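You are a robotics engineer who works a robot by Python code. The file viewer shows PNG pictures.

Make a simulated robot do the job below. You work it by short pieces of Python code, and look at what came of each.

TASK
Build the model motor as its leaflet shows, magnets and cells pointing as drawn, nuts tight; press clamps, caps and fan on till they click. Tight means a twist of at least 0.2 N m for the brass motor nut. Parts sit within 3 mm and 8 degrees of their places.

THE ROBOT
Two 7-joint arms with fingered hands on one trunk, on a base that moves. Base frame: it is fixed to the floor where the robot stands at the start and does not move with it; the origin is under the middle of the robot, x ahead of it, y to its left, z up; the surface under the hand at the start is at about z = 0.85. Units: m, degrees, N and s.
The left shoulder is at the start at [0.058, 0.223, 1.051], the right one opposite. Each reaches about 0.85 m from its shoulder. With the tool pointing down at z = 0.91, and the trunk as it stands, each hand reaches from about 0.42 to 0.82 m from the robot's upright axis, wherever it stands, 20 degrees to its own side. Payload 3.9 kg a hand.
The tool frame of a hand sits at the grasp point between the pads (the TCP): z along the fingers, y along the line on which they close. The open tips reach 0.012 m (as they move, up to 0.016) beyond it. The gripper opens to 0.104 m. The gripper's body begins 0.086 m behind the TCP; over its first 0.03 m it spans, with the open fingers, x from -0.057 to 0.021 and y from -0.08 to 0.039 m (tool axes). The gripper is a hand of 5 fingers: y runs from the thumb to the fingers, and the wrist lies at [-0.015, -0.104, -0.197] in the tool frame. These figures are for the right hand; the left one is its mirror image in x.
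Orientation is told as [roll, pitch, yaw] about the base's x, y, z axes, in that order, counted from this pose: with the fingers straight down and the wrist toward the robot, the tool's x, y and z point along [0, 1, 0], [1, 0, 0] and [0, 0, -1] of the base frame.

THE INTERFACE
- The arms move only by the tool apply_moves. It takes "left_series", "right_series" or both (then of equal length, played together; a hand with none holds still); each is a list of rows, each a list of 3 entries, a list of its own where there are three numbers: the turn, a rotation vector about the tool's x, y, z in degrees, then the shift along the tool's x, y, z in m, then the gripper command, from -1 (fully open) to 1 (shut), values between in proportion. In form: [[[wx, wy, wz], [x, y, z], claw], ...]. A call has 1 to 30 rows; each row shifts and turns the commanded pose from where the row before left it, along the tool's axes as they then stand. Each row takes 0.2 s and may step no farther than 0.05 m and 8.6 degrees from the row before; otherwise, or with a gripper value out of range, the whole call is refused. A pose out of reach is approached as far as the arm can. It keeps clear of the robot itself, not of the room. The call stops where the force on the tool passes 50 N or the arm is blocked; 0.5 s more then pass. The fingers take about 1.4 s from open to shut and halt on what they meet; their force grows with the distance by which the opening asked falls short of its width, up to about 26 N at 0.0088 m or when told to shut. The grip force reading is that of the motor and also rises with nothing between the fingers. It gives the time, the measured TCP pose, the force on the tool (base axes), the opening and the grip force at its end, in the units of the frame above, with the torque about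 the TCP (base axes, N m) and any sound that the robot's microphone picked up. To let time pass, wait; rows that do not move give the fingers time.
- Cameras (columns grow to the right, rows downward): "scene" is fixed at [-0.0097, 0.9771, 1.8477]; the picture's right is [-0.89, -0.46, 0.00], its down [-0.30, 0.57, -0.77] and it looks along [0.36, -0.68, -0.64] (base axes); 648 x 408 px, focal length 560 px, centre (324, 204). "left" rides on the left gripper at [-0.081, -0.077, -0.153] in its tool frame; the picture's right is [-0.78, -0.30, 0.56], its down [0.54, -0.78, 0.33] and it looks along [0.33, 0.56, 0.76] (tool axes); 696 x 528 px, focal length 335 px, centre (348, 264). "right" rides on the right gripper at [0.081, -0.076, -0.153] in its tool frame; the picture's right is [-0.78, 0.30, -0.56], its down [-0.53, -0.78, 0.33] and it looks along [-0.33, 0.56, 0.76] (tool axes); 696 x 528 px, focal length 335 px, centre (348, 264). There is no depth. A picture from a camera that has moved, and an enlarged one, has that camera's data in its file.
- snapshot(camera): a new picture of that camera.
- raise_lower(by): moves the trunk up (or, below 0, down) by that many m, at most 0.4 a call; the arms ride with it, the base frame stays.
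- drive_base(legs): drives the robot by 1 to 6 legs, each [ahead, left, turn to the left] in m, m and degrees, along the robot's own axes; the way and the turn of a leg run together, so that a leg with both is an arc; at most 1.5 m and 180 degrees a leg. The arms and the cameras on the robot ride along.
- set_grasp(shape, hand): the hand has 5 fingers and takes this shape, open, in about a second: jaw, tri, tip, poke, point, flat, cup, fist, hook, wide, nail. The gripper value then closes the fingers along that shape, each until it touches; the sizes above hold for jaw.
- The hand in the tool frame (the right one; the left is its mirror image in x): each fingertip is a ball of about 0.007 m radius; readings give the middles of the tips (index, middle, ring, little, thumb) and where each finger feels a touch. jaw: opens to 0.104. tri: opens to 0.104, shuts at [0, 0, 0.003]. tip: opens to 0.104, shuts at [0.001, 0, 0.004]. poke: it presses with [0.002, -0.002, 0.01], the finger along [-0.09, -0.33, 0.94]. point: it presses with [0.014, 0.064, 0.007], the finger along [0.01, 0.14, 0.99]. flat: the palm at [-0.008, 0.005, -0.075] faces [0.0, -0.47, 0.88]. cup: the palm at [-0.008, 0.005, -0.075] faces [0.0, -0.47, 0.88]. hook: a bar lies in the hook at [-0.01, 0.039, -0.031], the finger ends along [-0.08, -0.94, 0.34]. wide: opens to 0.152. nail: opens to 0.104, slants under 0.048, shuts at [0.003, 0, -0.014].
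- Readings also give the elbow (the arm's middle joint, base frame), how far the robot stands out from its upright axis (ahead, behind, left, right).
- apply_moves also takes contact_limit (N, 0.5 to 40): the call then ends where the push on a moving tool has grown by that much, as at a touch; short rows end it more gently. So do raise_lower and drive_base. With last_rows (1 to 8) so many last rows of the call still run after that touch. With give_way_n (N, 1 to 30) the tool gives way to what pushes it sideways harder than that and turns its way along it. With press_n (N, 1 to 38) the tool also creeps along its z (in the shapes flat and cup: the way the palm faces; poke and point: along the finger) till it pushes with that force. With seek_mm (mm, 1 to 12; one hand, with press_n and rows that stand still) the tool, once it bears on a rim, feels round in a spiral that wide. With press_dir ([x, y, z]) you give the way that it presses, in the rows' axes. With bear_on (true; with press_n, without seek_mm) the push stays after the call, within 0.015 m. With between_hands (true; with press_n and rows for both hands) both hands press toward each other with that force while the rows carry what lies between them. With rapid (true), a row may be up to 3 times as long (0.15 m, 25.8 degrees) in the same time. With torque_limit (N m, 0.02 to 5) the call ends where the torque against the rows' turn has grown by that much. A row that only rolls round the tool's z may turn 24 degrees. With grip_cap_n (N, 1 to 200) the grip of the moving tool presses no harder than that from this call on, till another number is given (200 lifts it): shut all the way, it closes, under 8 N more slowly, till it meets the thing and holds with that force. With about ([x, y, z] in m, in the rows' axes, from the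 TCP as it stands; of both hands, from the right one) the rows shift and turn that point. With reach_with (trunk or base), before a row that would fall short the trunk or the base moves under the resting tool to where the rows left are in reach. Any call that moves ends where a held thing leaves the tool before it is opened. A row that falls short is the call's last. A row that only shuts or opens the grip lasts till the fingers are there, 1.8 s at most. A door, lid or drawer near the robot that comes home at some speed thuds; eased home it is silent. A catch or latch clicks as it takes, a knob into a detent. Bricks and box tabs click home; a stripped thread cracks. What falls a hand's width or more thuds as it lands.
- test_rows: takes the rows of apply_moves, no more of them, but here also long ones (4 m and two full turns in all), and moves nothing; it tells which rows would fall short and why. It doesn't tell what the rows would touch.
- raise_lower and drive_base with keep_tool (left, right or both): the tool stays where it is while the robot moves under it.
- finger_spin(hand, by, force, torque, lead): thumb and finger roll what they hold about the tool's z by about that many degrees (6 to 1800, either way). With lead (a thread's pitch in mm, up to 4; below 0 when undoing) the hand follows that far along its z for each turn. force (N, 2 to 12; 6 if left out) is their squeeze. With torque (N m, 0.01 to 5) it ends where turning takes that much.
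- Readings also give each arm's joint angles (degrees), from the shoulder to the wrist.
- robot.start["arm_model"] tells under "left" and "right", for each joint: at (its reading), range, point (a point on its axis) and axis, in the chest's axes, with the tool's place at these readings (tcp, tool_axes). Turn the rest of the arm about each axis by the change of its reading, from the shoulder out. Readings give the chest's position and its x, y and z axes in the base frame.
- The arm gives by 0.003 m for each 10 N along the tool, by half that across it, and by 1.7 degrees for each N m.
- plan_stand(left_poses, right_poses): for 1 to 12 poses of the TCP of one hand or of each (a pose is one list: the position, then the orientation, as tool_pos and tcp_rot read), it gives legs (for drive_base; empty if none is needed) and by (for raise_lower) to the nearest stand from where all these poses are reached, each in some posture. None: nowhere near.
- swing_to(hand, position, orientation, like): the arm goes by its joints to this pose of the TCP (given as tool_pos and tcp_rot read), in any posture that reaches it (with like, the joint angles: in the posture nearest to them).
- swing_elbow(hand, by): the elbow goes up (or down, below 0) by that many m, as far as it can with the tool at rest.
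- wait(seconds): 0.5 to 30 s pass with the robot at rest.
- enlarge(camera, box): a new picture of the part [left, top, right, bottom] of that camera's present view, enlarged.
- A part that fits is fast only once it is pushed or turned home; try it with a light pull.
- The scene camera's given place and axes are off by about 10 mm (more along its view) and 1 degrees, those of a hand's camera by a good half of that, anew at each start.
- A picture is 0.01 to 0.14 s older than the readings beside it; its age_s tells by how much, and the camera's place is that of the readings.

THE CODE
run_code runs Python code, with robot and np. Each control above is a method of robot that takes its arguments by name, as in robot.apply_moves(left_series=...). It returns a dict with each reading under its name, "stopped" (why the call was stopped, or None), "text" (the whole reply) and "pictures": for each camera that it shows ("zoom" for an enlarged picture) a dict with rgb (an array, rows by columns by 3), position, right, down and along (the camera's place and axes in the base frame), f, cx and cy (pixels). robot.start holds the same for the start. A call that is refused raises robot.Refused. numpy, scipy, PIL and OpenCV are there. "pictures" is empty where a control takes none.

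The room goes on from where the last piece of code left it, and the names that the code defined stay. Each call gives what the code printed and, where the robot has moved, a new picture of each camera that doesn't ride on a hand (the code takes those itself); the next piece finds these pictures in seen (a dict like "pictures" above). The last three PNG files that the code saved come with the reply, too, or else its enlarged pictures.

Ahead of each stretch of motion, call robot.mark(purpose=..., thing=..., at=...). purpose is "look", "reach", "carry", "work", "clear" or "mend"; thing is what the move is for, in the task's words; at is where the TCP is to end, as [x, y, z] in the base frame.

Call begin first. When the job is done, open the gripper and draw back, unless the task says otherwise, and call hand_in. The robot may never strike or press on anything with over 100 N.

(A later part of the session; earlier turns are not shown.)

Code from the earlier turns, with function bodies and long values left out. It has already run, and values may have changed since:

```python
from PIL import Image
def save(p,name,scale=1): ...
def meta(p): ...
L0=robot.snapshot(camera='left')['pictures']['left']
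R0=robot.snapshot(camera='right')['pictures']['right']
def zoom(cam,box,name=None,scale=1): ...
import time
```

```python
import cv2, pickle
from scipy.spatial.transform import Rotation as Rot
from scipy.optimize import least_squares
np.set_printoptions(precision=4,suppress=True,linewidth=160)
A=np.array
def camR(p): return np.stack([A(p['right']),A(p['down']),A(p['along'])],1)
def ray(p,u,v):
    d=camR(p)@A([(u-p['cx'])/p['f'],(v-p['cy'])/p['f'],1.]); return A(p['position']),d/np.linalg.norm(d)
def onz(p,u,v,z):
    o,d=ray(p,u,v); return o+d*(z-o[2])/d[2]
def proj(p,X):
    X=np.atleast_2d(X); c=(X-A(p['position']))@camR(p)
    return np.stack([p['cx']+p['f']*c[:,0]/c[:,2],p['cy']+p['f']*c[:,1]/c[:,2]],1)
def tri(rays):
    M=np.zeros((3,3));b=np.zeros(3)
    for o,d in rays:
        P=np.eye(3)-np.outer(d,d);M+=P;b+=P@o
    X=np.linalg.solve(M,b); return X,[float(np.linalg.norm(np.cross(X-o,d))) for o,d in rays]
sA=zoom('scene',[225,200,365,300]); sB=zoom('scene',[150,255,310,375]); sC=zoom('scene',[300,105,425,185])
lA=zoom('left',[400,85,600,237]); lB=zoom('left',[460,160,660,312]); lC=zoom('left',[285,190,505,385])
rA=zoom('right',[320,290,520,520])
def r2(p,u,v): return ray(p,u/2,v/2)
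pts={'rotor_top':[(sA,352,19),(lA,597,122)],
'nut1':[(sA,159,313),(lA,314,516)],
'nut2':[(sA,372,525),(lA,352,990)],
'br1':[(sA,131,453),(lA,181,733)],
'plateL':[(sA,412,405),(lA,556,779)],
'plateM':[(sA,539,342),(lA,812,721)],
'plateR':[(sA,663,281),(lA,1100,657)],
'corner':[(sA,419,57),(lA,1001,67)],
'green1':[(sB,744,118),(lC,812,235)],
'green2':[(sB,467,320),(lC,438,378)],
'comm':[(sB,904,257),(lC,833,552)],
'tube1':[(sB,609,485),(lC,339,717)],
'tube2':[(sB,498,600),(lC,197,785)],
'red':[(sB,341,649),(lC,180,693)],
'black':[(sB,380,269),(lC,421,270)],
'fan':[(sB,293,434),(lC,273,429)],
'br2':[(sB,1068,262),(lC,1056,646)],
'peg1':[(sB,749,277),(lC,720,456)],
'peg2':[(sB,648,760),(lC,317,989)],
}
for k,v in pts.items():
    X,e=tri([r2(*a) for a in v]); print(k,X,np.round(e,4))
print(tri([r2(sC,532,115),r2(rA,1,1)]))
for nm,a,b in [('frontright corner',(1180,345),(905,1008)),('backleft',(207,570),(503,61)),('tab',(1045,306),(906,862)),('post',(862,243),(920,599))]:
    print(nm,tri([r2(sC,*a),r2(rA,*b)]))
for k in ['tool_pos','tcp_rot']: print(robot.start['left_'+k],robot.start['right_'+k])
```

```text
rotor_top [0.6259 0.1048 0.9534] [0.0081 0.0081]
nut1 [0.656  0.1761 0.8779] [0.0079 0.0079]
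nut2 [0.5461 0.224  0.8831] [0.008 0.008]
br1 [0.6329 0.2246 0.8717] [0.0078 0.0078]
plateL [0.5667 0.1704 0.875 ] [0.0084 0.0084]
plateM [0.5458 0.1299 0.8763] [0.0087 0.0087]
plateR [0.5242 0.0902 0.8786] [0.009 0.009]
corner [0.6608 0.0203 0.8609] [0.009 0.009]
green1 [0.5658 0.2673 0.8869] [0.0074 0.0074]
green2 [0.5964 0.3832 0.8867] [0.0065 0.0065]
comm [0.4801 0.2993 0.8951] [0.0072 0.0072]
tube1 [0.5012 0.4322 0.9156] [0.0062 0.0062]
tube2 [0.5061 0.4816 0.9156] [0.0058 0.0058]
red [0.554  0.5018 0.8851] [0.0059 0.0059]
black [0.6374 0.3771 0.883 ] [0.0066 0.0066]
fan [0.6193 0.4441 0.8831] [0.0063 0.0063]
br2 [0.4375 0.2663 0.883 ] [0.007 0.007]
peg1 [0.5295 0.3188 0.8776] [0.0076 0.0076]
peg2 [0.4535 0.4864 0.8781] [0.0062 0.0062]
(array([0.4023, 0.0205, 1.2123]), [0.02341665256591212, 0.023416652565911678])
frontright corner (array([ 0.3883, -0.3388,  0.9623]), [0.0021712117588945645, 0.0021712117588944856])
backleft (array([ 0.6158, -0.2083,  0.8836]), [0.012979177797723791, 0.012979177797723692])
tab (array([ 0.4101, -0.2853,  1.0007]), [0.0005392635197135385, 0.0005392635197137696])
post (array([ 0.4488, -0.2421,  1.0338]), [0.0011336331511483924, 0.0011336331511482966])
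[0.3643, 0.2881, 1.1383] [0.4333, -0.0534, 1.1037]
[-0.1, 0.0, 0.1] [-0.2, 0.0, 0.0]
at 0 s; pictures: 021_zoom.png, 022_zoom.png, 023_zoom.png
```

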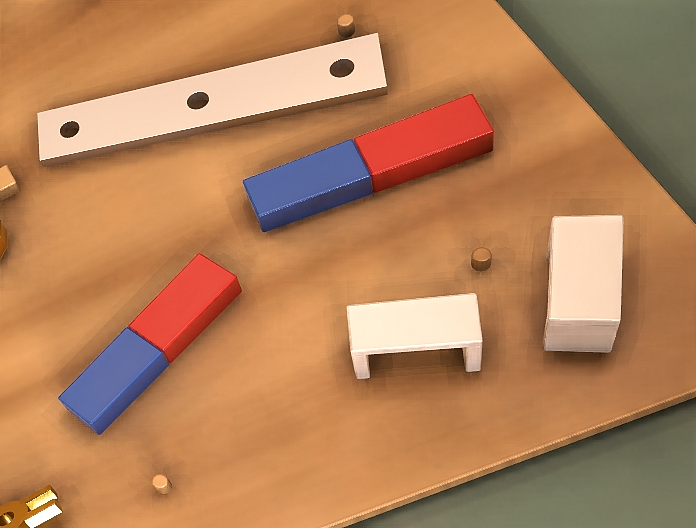

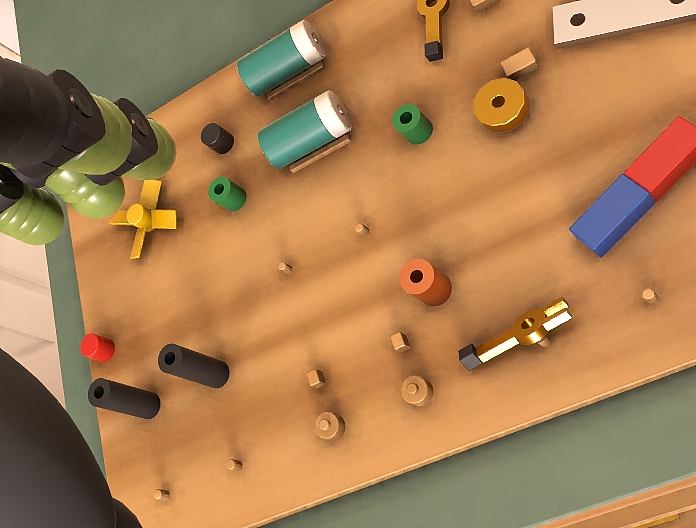

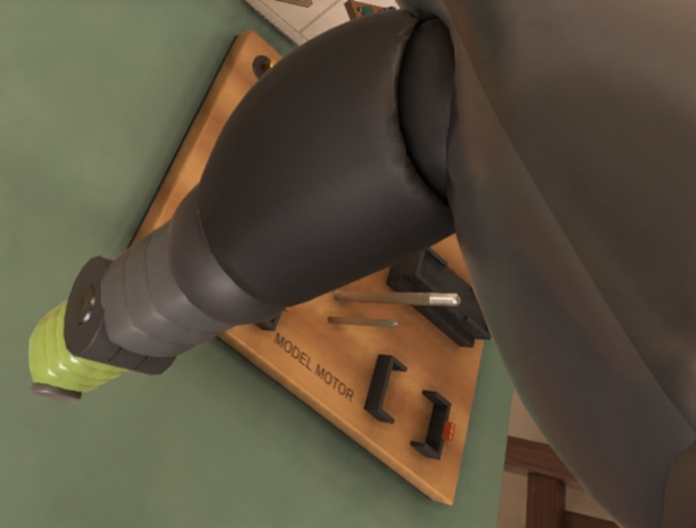

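```python
for z in (0.865,0.875):
    print(z)
    for nm,b in [('frontright',(905,1008)),('backleft',(503,61)),('postbase',(676,592)),('pinbase',(662,640)),('front edge',(445,667)),('left edge',(300,470)),('cellA',(745,835)),('cellB',(870,915))]:
        print(' ',nm,onz(rA,b[0]/2,b[1]/2,z))
    for nm,a in [('frontright',(1180,345)),('backleft',(207,570)),('blackpin',(297,552))]:
        print('  s',nm,onz(sC,a[0]/2,a[1]/2,z))
S0=robot.snapshot(camera='scene')['pictures']['scene']
for nm,uv in [('tableFL',(222,405)),('tableBL',(60,298)),('tableFR',(459,146)),('leafBL',(278,192)),('leafBR',(354,123))]:
    print(nm,onz(S0,*uv,0.85))
# rectify leaflet from a mosaic of zooms
tiles=[zoom('scene',[x,y,x+108,y+68]) for x in (220,280) for y in (35,85,130)]
zl=zoom('scene',[220,30,360,195])
c=A([[167,160],[388,19],[484,233],[294,401]],float)
cs=(c-[zl['cx'],zl['cy']])/zl['f']
W,H=1800,1400
Hm=cv2.getPerspectiveTransform(np.float32([[0,0],[W,0],[W,H],[0,H]]),np.float32(cs))
out=np.zeros((H,W,3),np.uint8)
for t in tiles:
    K=A([[t['f'],0,t['cx']],[0,t['f'],t['cy']],[0,0,1]])
    w=cv2.warpPerspective(t['rgb'],K@Hm,(W,H),flags=cv2.INTER_CUBIC|cv2.WARP_INVERSE_MAP)
    m=cv2.warpPerspective(np.pad(np.ones((402,642),np.uint8),3),K@Hm,(W,H),flags=cv2.INTER_NEAREST|cv2.WARP_INVERSE_MAP)
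    out[m>0]=w[m>0]
Image.fromarray(out).save('a.png')
```

```text
0.865
  frontright [ 0.3999 -0.4558  0.865 ]
  backleft [ 0.6125 -0.2157  0.865 ]
  postbase [ 0.4813 -0.3328  0.865 ]
  pinbase [ 0.4661 -0.3306  0.865 ]
  front edge [ 0.4317 -0.2536  0.865 ]
  left edge [ 0.4616 -0.1897  0.865 ]
  cellA [ 0.4255 -0.3772  0.865 ]
  cellB [ 0.42   -0.4358  0.865 ]
  s frontright [ 0.4317 -0.4872  0.865 ]
  s backleft [ 0.6438 -0.2398  0.865 ]
  s blackpin [ 0.6245 -0.2604  0.865 ]
0.875
  frontright [ 0.3988 -0.4435  0.875 ]
  backleft [ 0.606  -0.2095  0.875 ]
  postbase [ 0.4781 -0.3236  0.875 ]
  pinbase [ 0.4633 -0.3215  0.875 ]
  front edge [ 0.4298 -0.2464  0.875 ]
  left edge [ 0.4589 -0.1841  0.875 ]
  cellA [ 0.4238 -0.3669  0.875 ]
  cellB [ 0.4184 -0.424   0.875 ]
  s frontright [ 0.4272 -0.4723  0.875 ]
  s backleft [ 0.6372 -0.2275  0.875 ]
  s blackpin [ 0.618  -0.2478  0.875 ]
tableFL [0.438  0.5497 0.85  ]
tableBL [0.9289 0.5017 0.85  ]
tableFR [ 0.2992 -0.5358  0.85  ]
leafBL [ 0.6863 -0.0691  0.85  ]
leafBR [ 0.6532 -0.506   0.85  ]
at 0 s; pictures: a.png
```

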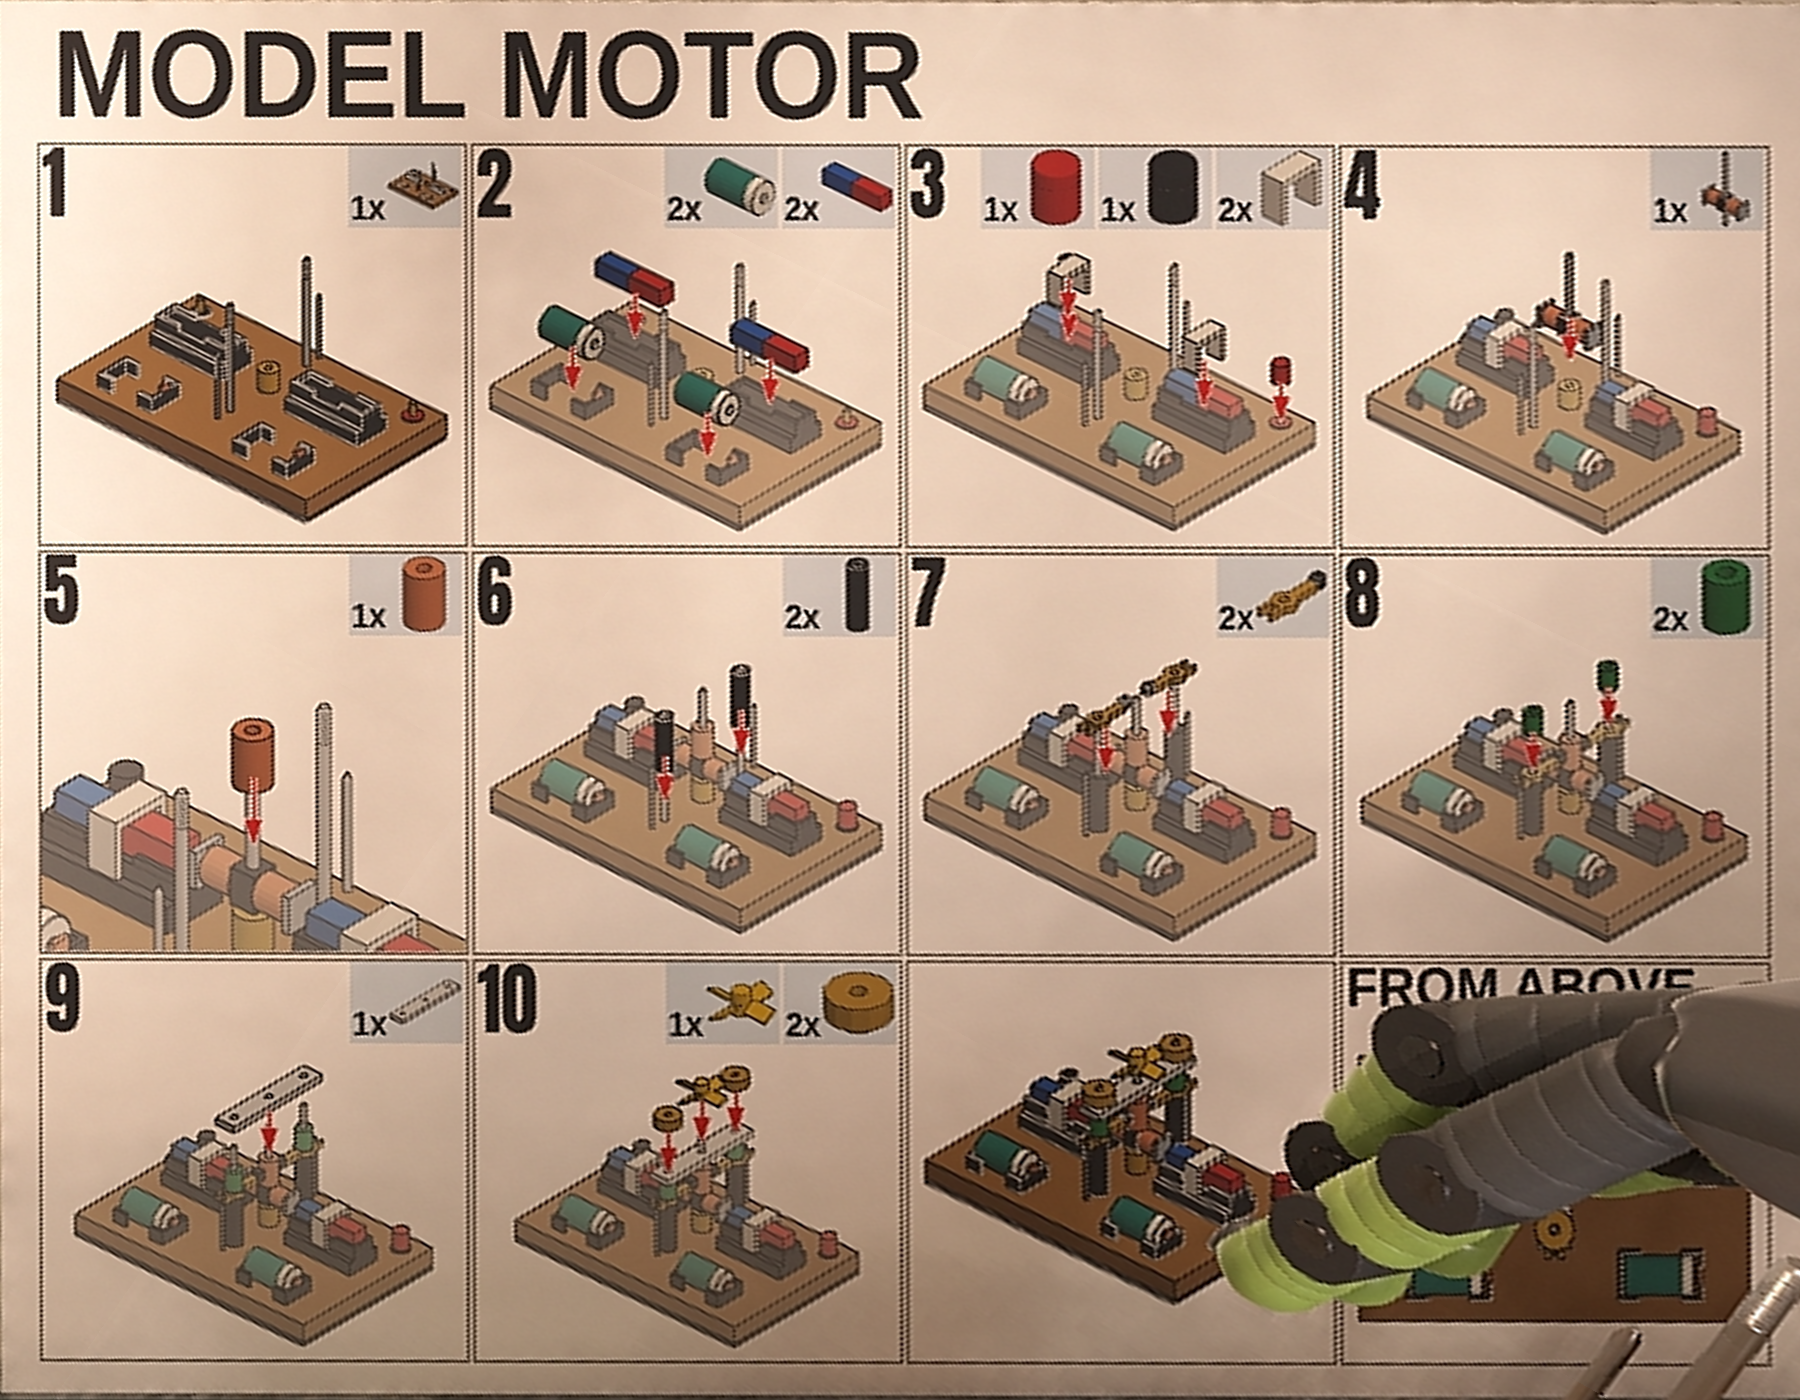

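```python
R0t=A([[0,1,0],[1,0,0],[0,0,-1.]]).T
def Rtool(rpy): return Rot.from_euler('xyz',rpy,degrees=True).as_matrix()@R0t
def rpy_of(R): return Rot.from_matrix(R@R0t.T).as_euler('xyz',degrees=True)
AM=robot.start['arm_model']
def fk(side,q,full=False):
    m=AM[side]; R=np.eye(3); t=np.zeros(3); P=[]
    for i in range(7):
        ax=A(m['axis'][i]); ax=ax/np.linalg.norm(ax); pt=A(m['point'][i])
        P.append(R@pt+t)
        Ri=Rot.from_rotvec(ax*np.radians(q[i]-m['at'][i])).as_matrix()
        t=R@(pt-Ri@pt)+t; R=R@Ri
    p=R@A(m['tcp'])+t; Rt=R@A(m['tool_axes']).T
    return (p,Rt,P) if full else (p,Rt)
Cp=A(robot.start['chest position']); CR=A(robot.start['chest axes']).T
def ik(side,p,R,q0,Cp_,CR_,w=0.02):
    pc=CR_.T@(p-Cp_); Rc=CR_.T@R; rg=A(AM[side]['range']); mid=rg.mean(1); hw=(rg[:,1]-rg[:,0])/2
    def f(q):
        a,b=fk(side,q)
        return np.r_[(a-pc)*10,Rot.from_matrix(b@Rc.T).as_rotvec()*2,w*((q-mid)/hw)**4]
    s=least_squares(f,np.clip(q0,rg[:,0]+1,rg[:,1]-1),bounds=(rg[:,0],rg[:,1]),max_nfev=40)
    e=np.linalg.norm(s.fun[:6]); return s.x,e,np.minimum(s.x-rg[:,0],rg[:,1]-s.x).min()
targets={'tube2':([.506,.482,.90],20),'red':([.554,.50,.875],20),'fan':([.62,.444,.875],20),'cell':([.65,.31,.875],-7),'nut1':([.656,.176,.87],0),'br1':([.633,.225,.87],-120),'br1b':([.633,.225,.87],60),'br2':([.4375,.266,.875],-10),'clampA':([.43,.07,.88],-35),'clampB':([.44,.12,.88],-120),'clampB2':([.44,.12,.88],60),
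'cellR':([.43,-.40,.885],-8),'magR':([.505,-.395,.905],-8),'capR':([.55,-.45,.885],-45),'magL':([.525,-.26,.905],-8),'brF':([.475,-.32,.93],-98),'brR':([.56,-.33,.93],-98),'plate':([.515,-.325,1.0],-98),'plateb':([.515,-.325,1.0],82)}
q0=A(AM['left']['at'])
for (bx,by,bh) in [(-0.02,-0.15,-7),(-0.03,-0.22,-7),(-0.035,-0.28,-7)]:
    Rb=Rot.from_euler('z',bh,degrees=True).as_matrix()
    print(bx,by,bh)
    for k,(p,yaw) in targets.items():
        q,e,m=ik('left',A(p),Rtool([0,0,yaw]),q0,Rb@Cp+[bx,by,0],Rb@CR)
        print('  ',k,np.round(q),round(e,3),round(m))
for uv in [(625,460),(640,420),(680,392)]:
    print([onz(L0,*uv,z) for z in (0.15,0.3)])
for uv in [(20,450),(100,460),(135,490)]:
    print([onz(R0,*uv,z) for z in (0.15,0.3)])
print('chair',onz(S0,470,170,0.45),onz(S0,440,225,0.45),onz(S0,540,68,0.95),'wall',onz(S0,648,290,0),onz(S0,560,262,0))
```

```text
-0.02 -0.15 -7
   tube2 [ 10.  81.  22.  76.  70. -72.   9.] 0.0 43
   red [ 60.  79. -32.  60.  72. -65.   3.] 0.0 50
   fan [ 71.  66. -35.  56.  59. -70.   8.] 0.0 45
   cell [-46. 120.  35.  64. 123. -40. -10.] 0.0 20
   nut1 [-45. 129.  36.  82.  94. -38.  37.] 0.0 18
   br1 [ 100.   31.  -60.    7.   87. -114. -131.] 0.324 1
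   br1b [-49. 135.  41.  80.  78. -73. 100.] 0.0 12
   br2 [-10.  67.  42. 118.  73. -81.   9.] 0.0 26
   clampA [-12. 107.  20. 131.  85. -43.  26.] 0.0 13
   clampB [-43. 117.  43.  93. 144. -80. -98.] 0.0 20
   clampB2 [-32. 131.  38. 128.  79. -89. 135.] 0.0 16
   cellR [-66. 147.  78. 122.  55. -48. 101.] 1.896 0
   magR [-66. 147.  78. 114.  56. -46.  94.] 1.871 0
   capR [-66. 147.  73. 108.  56. -24.  64.] 2.19 0
   magL [-66. 147.  80. 111.  61. -60.  86.] 0.874 0
   brF [-66. 147.  80. 103. 117. -35. -28.] 0.968 0
   brR [-66. 147.  78.  95. 123. -32. -39.] 1.292 0
   plate [-66. 147.  88.  97. 119. -41. -31.] 1.116 0
   plateb [-61. 147.  90. 107.  93. -83. 158.] 2.26 0
-0.03 -0.22 -7
   tube2 [ 54.  79. -16.  53.  70. -71.  -8.] 0.0 44
   red [ 87.  66. -39.  24.  65. -65. -23.] 0.0 22
   fan [ 92.  55. -37.  18.  55. -63. -18.] 0.001 16
   cell [ 82.  58. -43.  43.  74. -70. -23.] 0.0 41
   nut1 [-46. 127.  33.  72. 108. -36.  18.] 0.0 20
   br1 [ 100.   36.  -46.    7.   70. -112. -137.] 0.579 3
   br1b [-48. 132.  35.  72.  81. -66.  91.] 0.0 15
   br2 [-18.  69.  50. 105.  79. -77.  -4.] 0.0 38
   clampA [  1.  86.  17. 124.  88. -62.   5.] 0.0 20
   clampB [ -41.  115.   39.   84.  143.  -88. -108.] 0.0 21
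   clampB2 [-21. 123.  24. 126.  74. -84. 124.] 0.0 18
   cellR [-66. 147.  79. 122.  57. -56.  98.] 1.355 0
   magR [-66. 147.  79. 113.  59. -53.  90.] 1.34 0
   capR [-66. 147.  73. 105.  63. -27.  56.] 1.627 0
   magL [-66. 147.  81. 109.  64. -68.  81.] 0.397 0
   brF [-66. 147.  82.  97. 121. -46. -34.] 0.501 0
   brR [-66. 147.  78.  89. 127. -42. -46.] 0.862 0
   plate [-66. 147.  90.  90. 122. -53. -36.] 0.692 0
   plateb [-60. 147.  90. 105.  92. -92. 155.] 1.817 0
-0.035 -0.28 -7
   tube2 [100.  64. -16.   9.  38. -68. -37.] 0.019 7
   red [ 95.  61. -16.   7.  41. -58. -36.] 0.303 5
   fan [ 97.  55. -43.   7.  61. -54. -27.] 0.303 5
   cell [ 98.  48. -38.   8.  66. -67. -47.] 0.061 6
   nut1 [-49. 125.  34.  61. 120. -38.   0.] 0.0 17
   br1 [ 100.   39.  -33.    7.   54. -110. -143.] 0.801 5
   br1b [-49. 131.  32.  63.  86. -61.  81.] 0.0 16
   br2 [-17.  71.  51.  93.  83. -77. -15.] 0.0 38
   clampA [-10.  78.  34. 116.  91. -70.  -8.] 0.0 28
   clampB [ -40.  114.   36.   74.  143.  -95. -116.] 0.0 20
   clampB2 [-10. 117.  10. 122.  70. -79. 114.] 0.0 22
   cellR [-66. 147.  80. 122.  59. -63.  96.] 0.914 0
   magR [-66. 147.  80. 112.  61. -60.  87.] 0.903 0
   capR [-66. 147.  73. 103.  69. -31.  49.] 1.16 0
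   magL [-66. 147.  82. 106.  66. -75.  77.] 0.003 0
   brF [-66. 147.  83.  91. 125. -57. -40.] 0.136 0
   brR [-66. 147.  79.  82. 130. -52. -51.] 0.53 0
   plate [-65. 147.  90.  84. 126. -63. -41.] 0.361 0
   plateb [ -59.  147.   90.  102.   91. -101.  152.] 1.443 0
[array([0.1707, 0.2095, 0.15  ]), array([0.186 , 0.2091, 0.3   ])]
[array([0.2344, 0.1295, 0.15  ]), array([0.2413, 0.1396, 0.3   ])]
[array([0.2594, 0.0228, 0.15  ]), array([0.263 , 0.0469, 0.3   ])]
[array([0.2329, 0.1226, 0.15  ]), array([0.2497, 0.1098, 0.3   ])]
[array([ 0.2603, -0.0317,  0.15  ]), array([ 0.2734, -0.0236,  0.3   ])]
[array([ 0.2264, -0.1395,  0.15  ]), array([ 0.244 , -0.1168,  0.3   ])]
chair [ 0.3282 -0.9893  0.45  ] [ 0.3282 -0.5998  0.45  ] [ 0.1623 -0.9931  0.95  ] wall [-0.5004 -1.1219  0.    ] [-0.1315 -1.1195  0.    ]
at 0 s; pictures: none, as the robot has not moved
```

```python
keys=['tube2','red','fan','cell','nut1','br2','clampA','cellR','magR','capR','brR','plate']
print(robot.plan_stand(left_poses=[list(targets[k][0])+[0,0,targets[k][1]] for k in keys])['text'])
keys2=['cellR','magR','capR','brR','plate','magL','brF','clampA']
print(robot.plan_stand(left_poses=[list(targets[k][0])+[0,0,targets[k][1]] for k in keys2])['text'])
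seeds=[A([100,30,-60,60,87,-90,0]),A([60,79,-32,60,72,-65,3]),A([130,40,-80,70,80,-80,0]),A([80,10,-30,60,40,-80,0])]
for (bx,by,bh) in [(-0.02,-0.15,-7),(-0.025,-0.22,-7)]:
    Rb=Rot.from_euler('z',bh,degrees=True).as_matrix()
    print(bx,by,bh)
    for k,(p,yaw) in targets.items():
        sol=[ik('left',A(p),Rtool([0,0,yaw]),s,Rb@Cp+[bx,by,0],Rb@CR) for s in seeds[:3]]
        q,e,m=min(sol,key=lambda s:s[1]*100-s[2]*0.1)
        print('  ',k,np.round(q),round(e,3),round(m),'elbow',(CR@fk('left',q,True)[2][3]+Cp))
```

```text
legs: [[0.0, -0.075, 0.0], [0.0, 0.0, -60.0]]
by: 0.2
legs: [[0.0, -0.3, 0.0], [0.0, 0.0, -15.0]]
by: 0.0
-0.02 -0.15 -7
   tube2 [ 69.  93. -53.  76.  83. -61.  12.] 0.0 54 elbow [0.0633 0.5522 1.0608]
   red [ 78.  82. -59.  60.  79. -61.   5.] 0.0 54 elbow [0.1217 0.546  1.0359]
   fan [ 87.  71. -65.  56.  72. -62.  11.] 0.0 53 elbow [0.182  0.5277 1.0307]
   cell [ 87.  66. -65.  64.  82. -63.  -4.] 0.0 52 elbow [0.2075 0.5156 1.0245]
   nut1 [ 91.  60. -73.  82.  66. -66.  31.] 0.0 49 elbow [0.239  0.4974 1.0268]
   br1 [ 102.   32.  -88.    7.  113. -112. -131.] 0.324 3 elbow [0.3473 0.3796 1.0628]
   br1b [ 109.   53. -101.   80.   59.  -90.   94.] 0.0 25 elbow [0.2673 0.4757 1.079 ]
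   br2 [ 72. 105. -63. 118.  87. -50.  15.] 0.0 26 elbow [0.0025 0.5452 1.0892]
   clampA [ 80.  82. -63. 131.  79. -63.  23.] 0.0 13 elbow [0.1207 0.5462 1.0369]
   clampB [101.  69. -86.  93. 128. -93. -86.] 0.0 22 elbow [0.196  0.5222 1.0531]
   clampB2 [ 130.   58. -119.  128.   73. -103.  131.] 0.0 12 elbow [0.2248 0.4939 1.1351]
   cellR [112. -14. -96.  79.  66. -85.  95.] 0.0 9 elbow [0.365  0.1249 1.1126]
   magR [110. -13. -93.  66.  65. -82.  81.] 0.0 10 elbow [0.3683 0.1303 1.1042]
   capR [102. -19. -87.  41.  75. -59.  26.] 0.001 4 elbow [0.362  0.1001 1.0648]
   magL [113.  11. -97.  92.  66. -79.  84.] 0.0 34 elbow [0.3754 0.2669 1.1237]
   brF [100.   8. -75.  74. 102. -71. -27.] 0.0 31 elbow [0.3855 0.2527 1.0546]
   brR [102.  -4. -74.  40. 107. -77. -48.] 0.0 19 elbow [0.3837 0.1839 1.0686]
   plate [108.   2. -74.  54. 109. -78. -36.] 0.0 25 elbow [0.3822 0.215  1.1032]
   plateb [ 125.  -23. -106.   37.  101. -115.  139.] 0.39 0 elbow [0.3272 0.0786 1.1693]
-0.025 -0.22 -7
   tube2 [ 79.  86. -55.  54.  84. -64.  -6.] 0.0 51 elbow [0.1018 0.5495 1.0452]
   red [ 84.  68. -41.  28.  69. -65. -21.] 0.0 26 elbow [0.1915 0.5236 1.0291]
   fan [ 92.  59. -50.  23.  66. -63. -14.] 0.0 21 elbow [0.2398 0.4976 1.0372]
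   cell [ 87.  62. -59.  46.  84. -66. -21.] 0.0 44 elbow [0.2259 0.5054 1.0238]
   nut1 [ 91.  63. -73.  74.  73. -62.  19.] 0.0 53 elbow [0.2228 0.5077 1.0304]
   br1 [ 103.   37.  -87.    7.  109. -110. -137.] 0.549 5 elbow [0.332  0.405  1.0653]
   br1b [104.  58. -94.  74.  56. -86.  84.] 0.0 29 elbow [0.2473 0.4923 1.0637]
   br2 [ 75. 106. -68. 106.  98. -50.  -3.] 0.0 38 elbow [-0.006   0.5437  1.0878]
   clampA [ 60.  93. -46. 125.  91. -56.   6.] 0.0 19 elbow [0.0663 0.5521 1.0611]
   clampB [106.  72. -93.  85. 128. -99. -97.] 0.0 16 elbow [0.1755 0.5306 1.0613]
   clampB2 [ 123.   73. -111.  127.   64. -105.  116.] 0.0 10 elbow [0.1661 0.5318 1.0891]
   cellR [ 116.   -2. -100.   95.   68.  -83.  100.] 0.0 21 elbow [0.3733 0.1917 1.1368]
   magR [113.  -0. -97.  82.  67. -80.  85.] 0.0 23 elbow [0.3779 0.203  1.122 ]
   capR [101.  -3. -85.  62.  70. -62.  32.] 0.0 20 elbow [0.3843 0.1848 1.057 ]
   magL [113.  23. -97. 101.  65. -79.  81.] 0.0 36 elbow [0.3601 0.3341 1.118 ]
   brF [ 98.  20. -74.  83. 104. -73. -29.] 0.0 42 elbow [0.3737 0.3157 1.0468]
   brR [100.   9. -73.  54. 107. -78. -47.] 0.0 32 elbow [0.3851 0.2559 1.0568]
   plate [107.  13. -73.  66. 110. -80. -36.] 0.0 35 elbow [0.3787 0.2811 1.0944]
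   plateb [ 129.  -23. -125.   36.  117. -115.  132.] 0.035 0 elbow [0.3208 0.0813 1.1857]
at 0 s; pictures: scene
```

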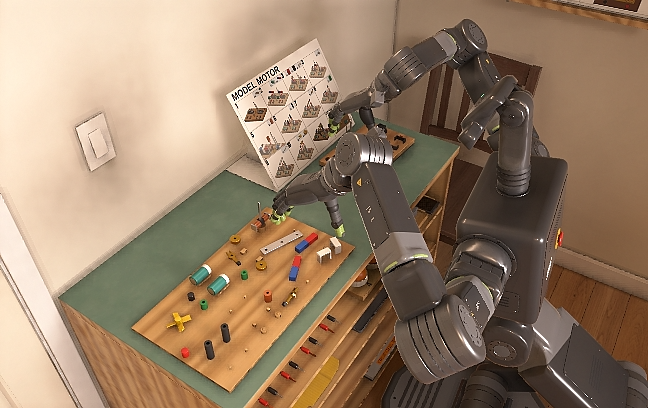

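```python
for k in targets:
    print(k,robot.plan_stand(left_poses=[list(targets[k][0])+[0,0,targets[k][1]]])['text'].replace('\n',' '))
zc=zoom('scene',[400,40,648,300],'a.png',2)
zd=zoom('scene',[340,250,648,408],'b.png',2)
```

```text
tube2 legs: [] by: 0.0
red legs: [] by: 0.0
fan legs: [] by: 0.0
cell legs: [] by: 0.0
nut1 legs: [] by: 0.0
br1 legs: [[0.075, 0.225, 0.0], [0.0, 0.0, -15.0]] by: -0.1
br1b legs: [] by: -0.1
br2 legs: [] by: 0.0
clampA legs: [] by: 0.0
clampB legs: [] by: 0.0
clampB2 legs: [] by: 0.0
cellR legs: [[0.0, -0.225, 0.0]] by: 0.0
magR legs: [[0.0, -0.225, 0.0]] by: 0.0
capR legs: [[0.0, -0.15, 0.0], [0.0, 0.0, -30.0]] by: 0.0
magL legs: [[0.0, -0.15, 0.0]] by: 0.0
brF legs: [[0.0, -0.15, 0.0], [0.0, 0.0, -15.0]] by: 0.0
brR legs: [[0.0, -0.15, 0.0], [0.0, 0.0, -30.0]] by: 0.0
plate legs: [[0.0, -0.225, 0.0], [0.0, 0.0, -15.0]] by: 0.0
plateb legs: [[0.0, -0.225, 0.0], [0.0, 0.0, -30.0]] by: 0.0
at 0 s; pictures: scene, a.png, b.png
```

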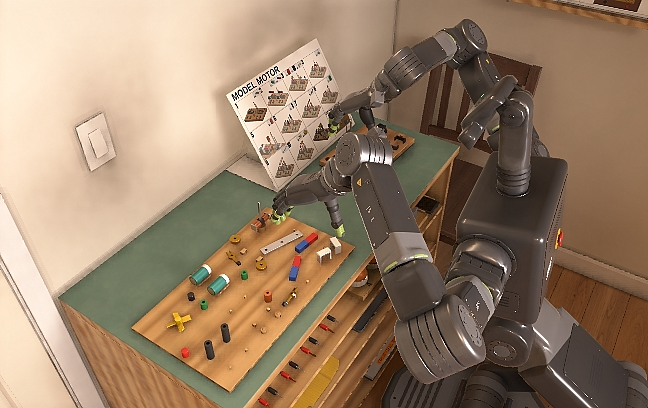

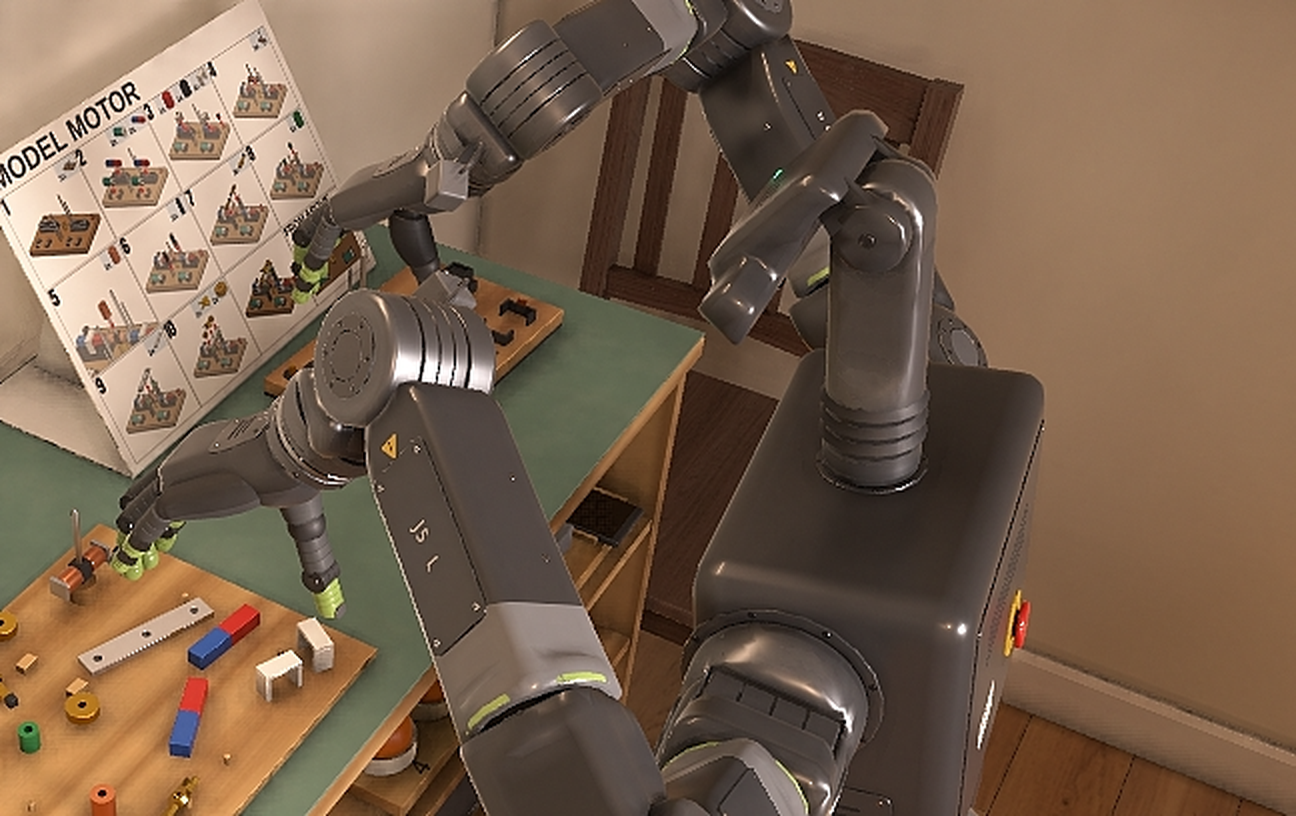

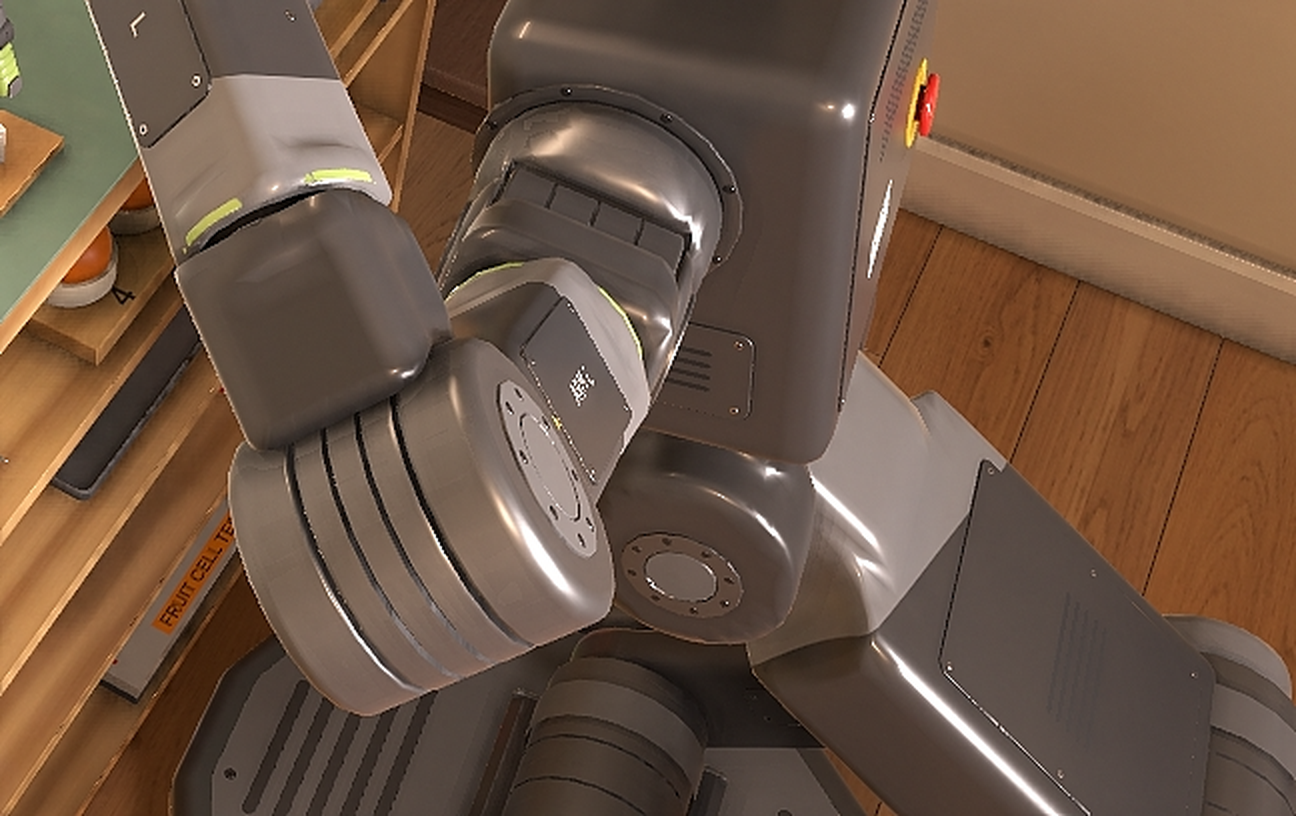

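```python
import os,glob
os.makedirs('views',exist_ok=True)
V={}
SZ={'left':(696,528),'right':(696,528),'scene':(648,408)}
def mosaic(cam,name,box=None):
    W,H=SZ[cam]; tw,th=W//6,H//6
    out=np.zeros((H*6,W*6,3),np.uint8); m=None
    if box is None: box=[0,0,W,H]
    xs=range(max(0,int(box[0]))//tw,min(6,-(-int(box[2])//tw))); ys=range(max(0,int(box[1]))//th,min(6,-(-int(box[3])//th)))
    for j in ys:
        for i in xs:
            z=robot.enlarge(camera=cam,box=[i*tw,j*th,(i+1)*tw,(j+1)*th])['pictures']['zoom']
            out[j*H:(j+1)*H,i*W:(i+1)*W]=z['rgb']
            m={k:A(z[k],float) for k in ('position','right','down','along')}; m['f']=z['f']; m['cx']=z['cx']+i*W; m['cy']=z['cy']+j*H
    m['cam']=cam; m['name']=name
    m['nom']={k:m[k].copy() for k in ('position','right','down','along')}
    cv2.imwrite(f'views/{name}.jpg',out[:,:,::-1],[cv2.IMWRITE_JPEG_QUALITY,96])
    V[name]=m; pickle.dump(V,open('views/V.pkl','wb')); return m
_c={}
def img(name):
    if name not in _c:
        if len(_c)>6: _c.pop(next(iter(_c)))
        _c[name]=cv2.imread(f'views/{name}.jpg')[:,:,::-1]
    return _c[name]
t=time.time(); m=mosaic('left','L0'); print(time.time()-t,m)
print(L0['position'],L0['right'],L0['f'])
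t=time.time(); m=mosaic('right','R0'); m=mosaic('scene','S0',[108,0,432,408]); print(time.time()-t,m)
print('chair front',onz(zc,670/2,615/2,0.45),onz(zc,690/2,372/2,0.45))
Image.fromarray(img('L0')[480:2400,1700:4176]).resize((1238,960)).save('a.png')
print(os.listdir('.')[:10], len(os.listdir('.')))
```

```text
35.01469278335571 {'position': array([0.2871, 0.2063, 1.2903]), 'right': array([-0.2948, -0.7772, -0.556 ]), 'down': array([-0.7783,  0.5328, -0.3323]), 'along': array([ 0.5544,  0.3348, -0.7619]), 'f': 2010.8, 'cx': 2088.0, 'cy': 1584.0, 'cam': 'left', 'name': 'L0', 'nom': {'position': array([0.2871, 0.2063, 1.2903]), 'right': array([-0.2948, -0.7772, -0.556 ]), 'down': array([-0.7783,  0.5328, -0.3323]), 'along': array([ 0.5544,  0.3348, -0.7619])}}
[0.2871 0.2063 1.2903] [-0.2948 -0.7772 -0.556 ] 335.1
41.94342017173767 {'position': array([-0.0097,  0.9771,  1.8477]), 'right': array([-0.8859, -0.464 ,  0.    ]), 'down': array([-0.2972,  0.5674, -0.7679]), 'along': array([ 0.3563, -0.6803, -0.6405]), 'f': 3362.9, 'cx': 1944.0, 'cy': 1224.0, 'cam': 'scene', 'name': 'S0', 'nom': {'position': array([-0.0097,  0.9771,  1.8477]), 'right': array([-0.8859, -0.464 ,  0.    ]), 'down': array([-0.2972,  0.5674, -0.7679]), 'along': array([ 0.3563, -0.6803, -0.6405])}}
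chair front [ 0.2815 -0.5571  0.45  ] [ 0.4098 -1.0408  0.45  ]
['now.json', '.link', 'r.png', 'views', '.new', 'a.png', '.mark', 'c.png', '.shown', 'l.png'] 13
at 0 s; pictures: a.png
```

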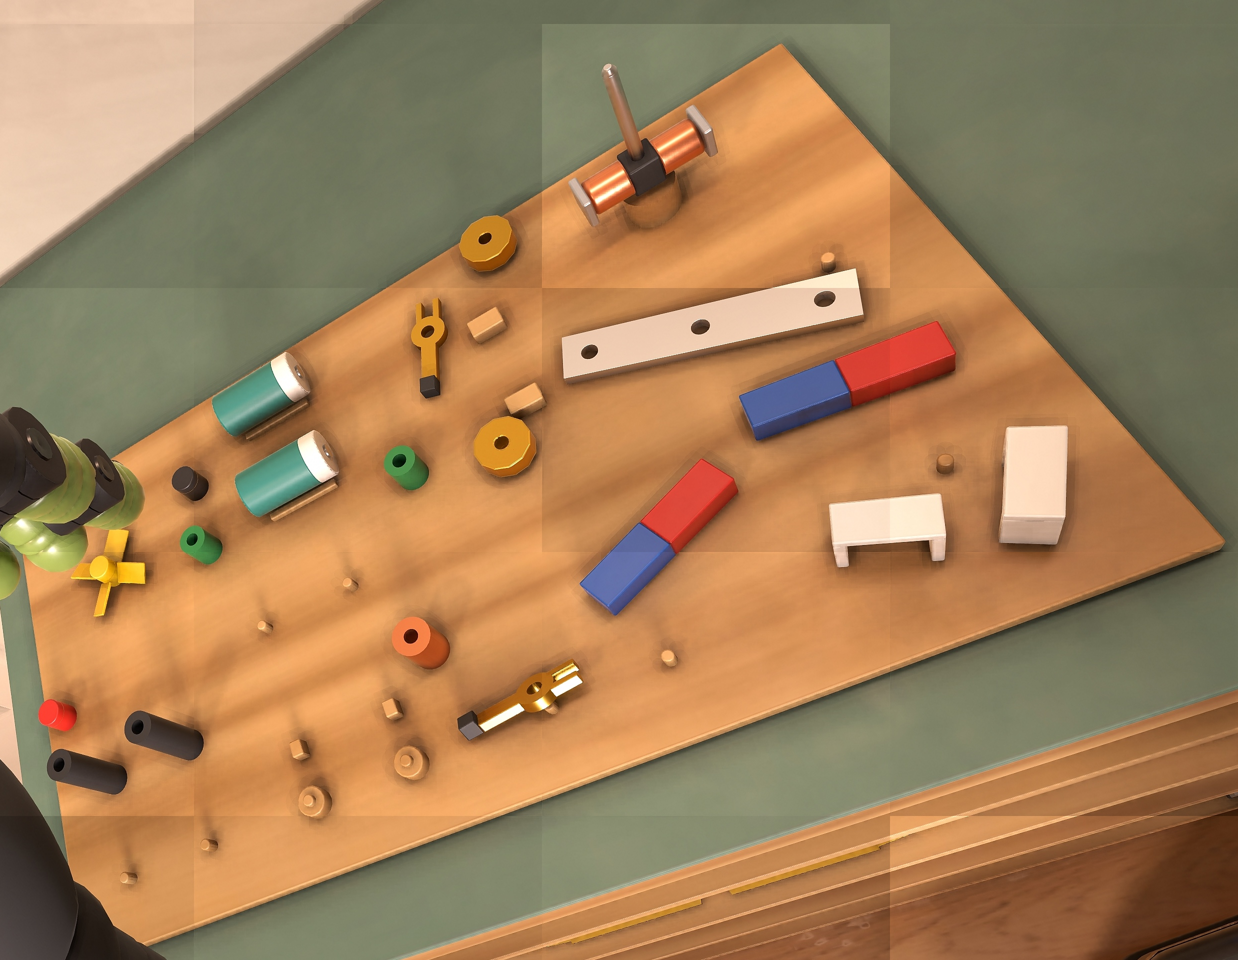

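```python
ST={}
def upd(r,show=True,hand='left'):
    global ST
    ST=r
    if show:
        print(f"t={r['clock']} stop={r['stopped']} pos={r[hand+'_tool_pos']} rot={r[hand+'_tcp_rot']} F={r[hand+'_ft_force']} T={r[hand+'_wrist_torque']} gap={r[hand+'_finger_gap']} grip={r[hand+'_gripper_force']} q={r[hand+'_joint angles']}")
        known=('clock','left_','right_','trunk travel','robot x','stands out','chest ')
        for ln in r['text'].split('\n'):
            if not ln.startswith(known) or 'touch' in ln: print('   >',ln)
    return r
robot.mark(purpose='reach',thing='magnet',at=[0.49,0.11,0.875])
r=upd(robot.drive_base(legs=[[-0.013,-0.22,-7]]))
print(r['text'])
p=robot.snapshot(camera='left')['pictures']['left']; save(p,'l.png')
p=robot.snapshot(camera='right')['pictures']['right']; save(p,'r.png')
```

```text
t=2.1 stop=None pos=[0.3705, 0.024, 1.1372] rot=[0.0, 0.0, -6.8] F=[0.2, 0.4, 1.3] T=[-0.02, 0.02, 0.0] gap=0.1035 grip=0.1 q=[15.5, 120.7, 39.0, 118.3, 114.8, -81.2, 44.4]
clock: 2.1
left_tool_pos: [0.3705, 0.024, 1.1372]
left_tcp_rot: [0.0, 0.0, -6.8]
left_ft_force: [0.2, 0.4, 1.3]
left_wrist_torque: [-0.02, 0.02, 0.0]
left_finger_gap: 0.1035
left_gripper_force: 0.1
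left_shape: jaw
left_fingertips: [[-0.0055, 0.0578, 0.0027], [0.0114, 0.0588, 0.0043], [0.0281, 0.0591, -0.0002], [0.0433, 0.0566, -0.0186], [-0.0007, -0.0594, 0.0026]]
left_joint angles: [15.5, 120.7, 39.0, 118.3, 114.8, -81.2, 44.4]
left_elbow: [0.0882, 0.2713, 1.23]
right_tool_pos: [0.3979, -0.3233, 1.1038]
right_tcp_rot: [0.1, 0.1, -6.9]
right_ft_force: [-0.4, 0.6, 0.3]
right_wrist_torque: [-0.02, 0.01, 0.03]
right_finger_gap: 0.1035
right_gripper_force: 0.1
right_shape: jaw
right_fingertips: [[0.006, 0.0577, 0.0035], [-0.0108, 0.0592, 0.0045], [-0.0275, 0.0588, -0.0004], [-0.0431, 0.0572, -0.0185], [0.0001, -0.0583, 0.0024]]
right_joint angles: [139.9, 28.8, -87.0, 108.9, -85.7, 93.5, -99.8]
right_elbow: [0.2102, -0.6118, 1.241]
trunk travel left (down, up): [-0.175, 0.216]
robot x, y, heading: [-0.0269, -0.2177, -6.6]
stands out: [0.509, 0.424, 0.578, 0.425]
chest position: [-0.0075, -0.2185, 1.0565]
chest axes: [[0.9789, -0.1175, -0.1672], [0.1192, 0.9929, 0.0], [0.166, -0.02, 0.9859]]
at 2 s; pictures: scene, l.png, r.png
```

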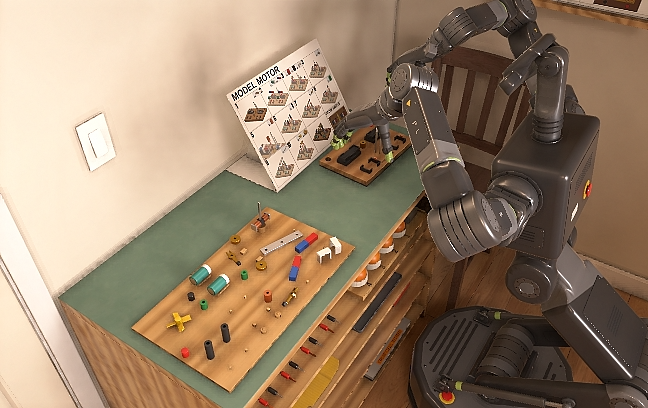

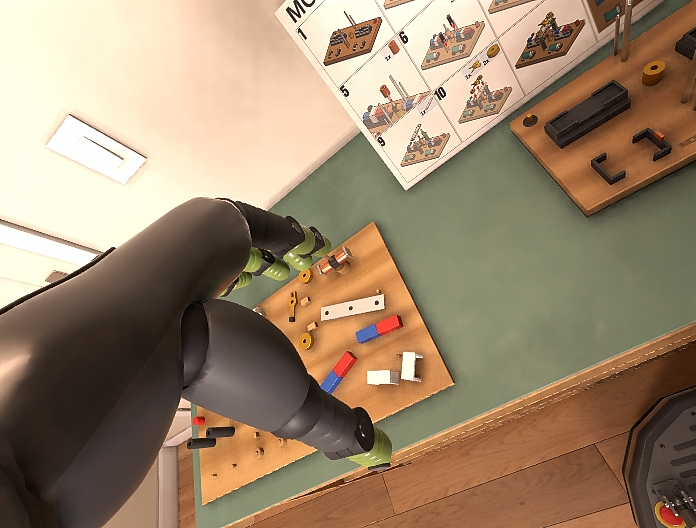

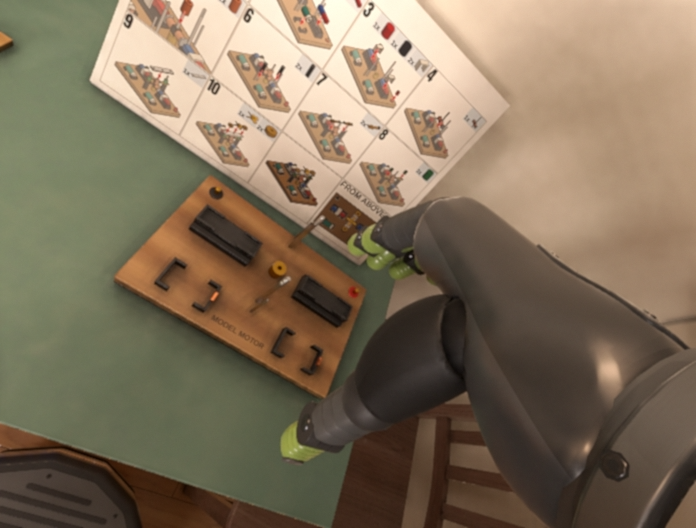

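```python
mosaic('left','L1',[116,0,696,528]); mosaic('right','R1',[0,0,464,440])
def crop(name,box,out,maxw=1400,grid=False):
    b=[int(x) for x in box]; im=Image.fromarray(np.ascontiguousarray(img(name)[b[1]:b[3],b[0]:b[2]]))
    s=maxw/max(im.width,im.height); im=im.resize((int(im.width*s),int(im.height*s)),Image.LANCZOS); im.save(out); print(out,'origin',b[:2],'scale',round(s,4)); return s
crop('R1',[660,1020,2260,2420],'a.png',1600)
crop('R1',[1800,1040,2400,1640],'b.png',1200)
crop('L1',[2976,0,4176,1350],'c.png',1350)
```

```text
a.png origin [660, 1020] scale 1.0
b.png origin [1800, 1040] scale 2.0
c.png origin [2976, 0] scale 1.0
at 2 s; pictures: a.png, b.png, c.png
```

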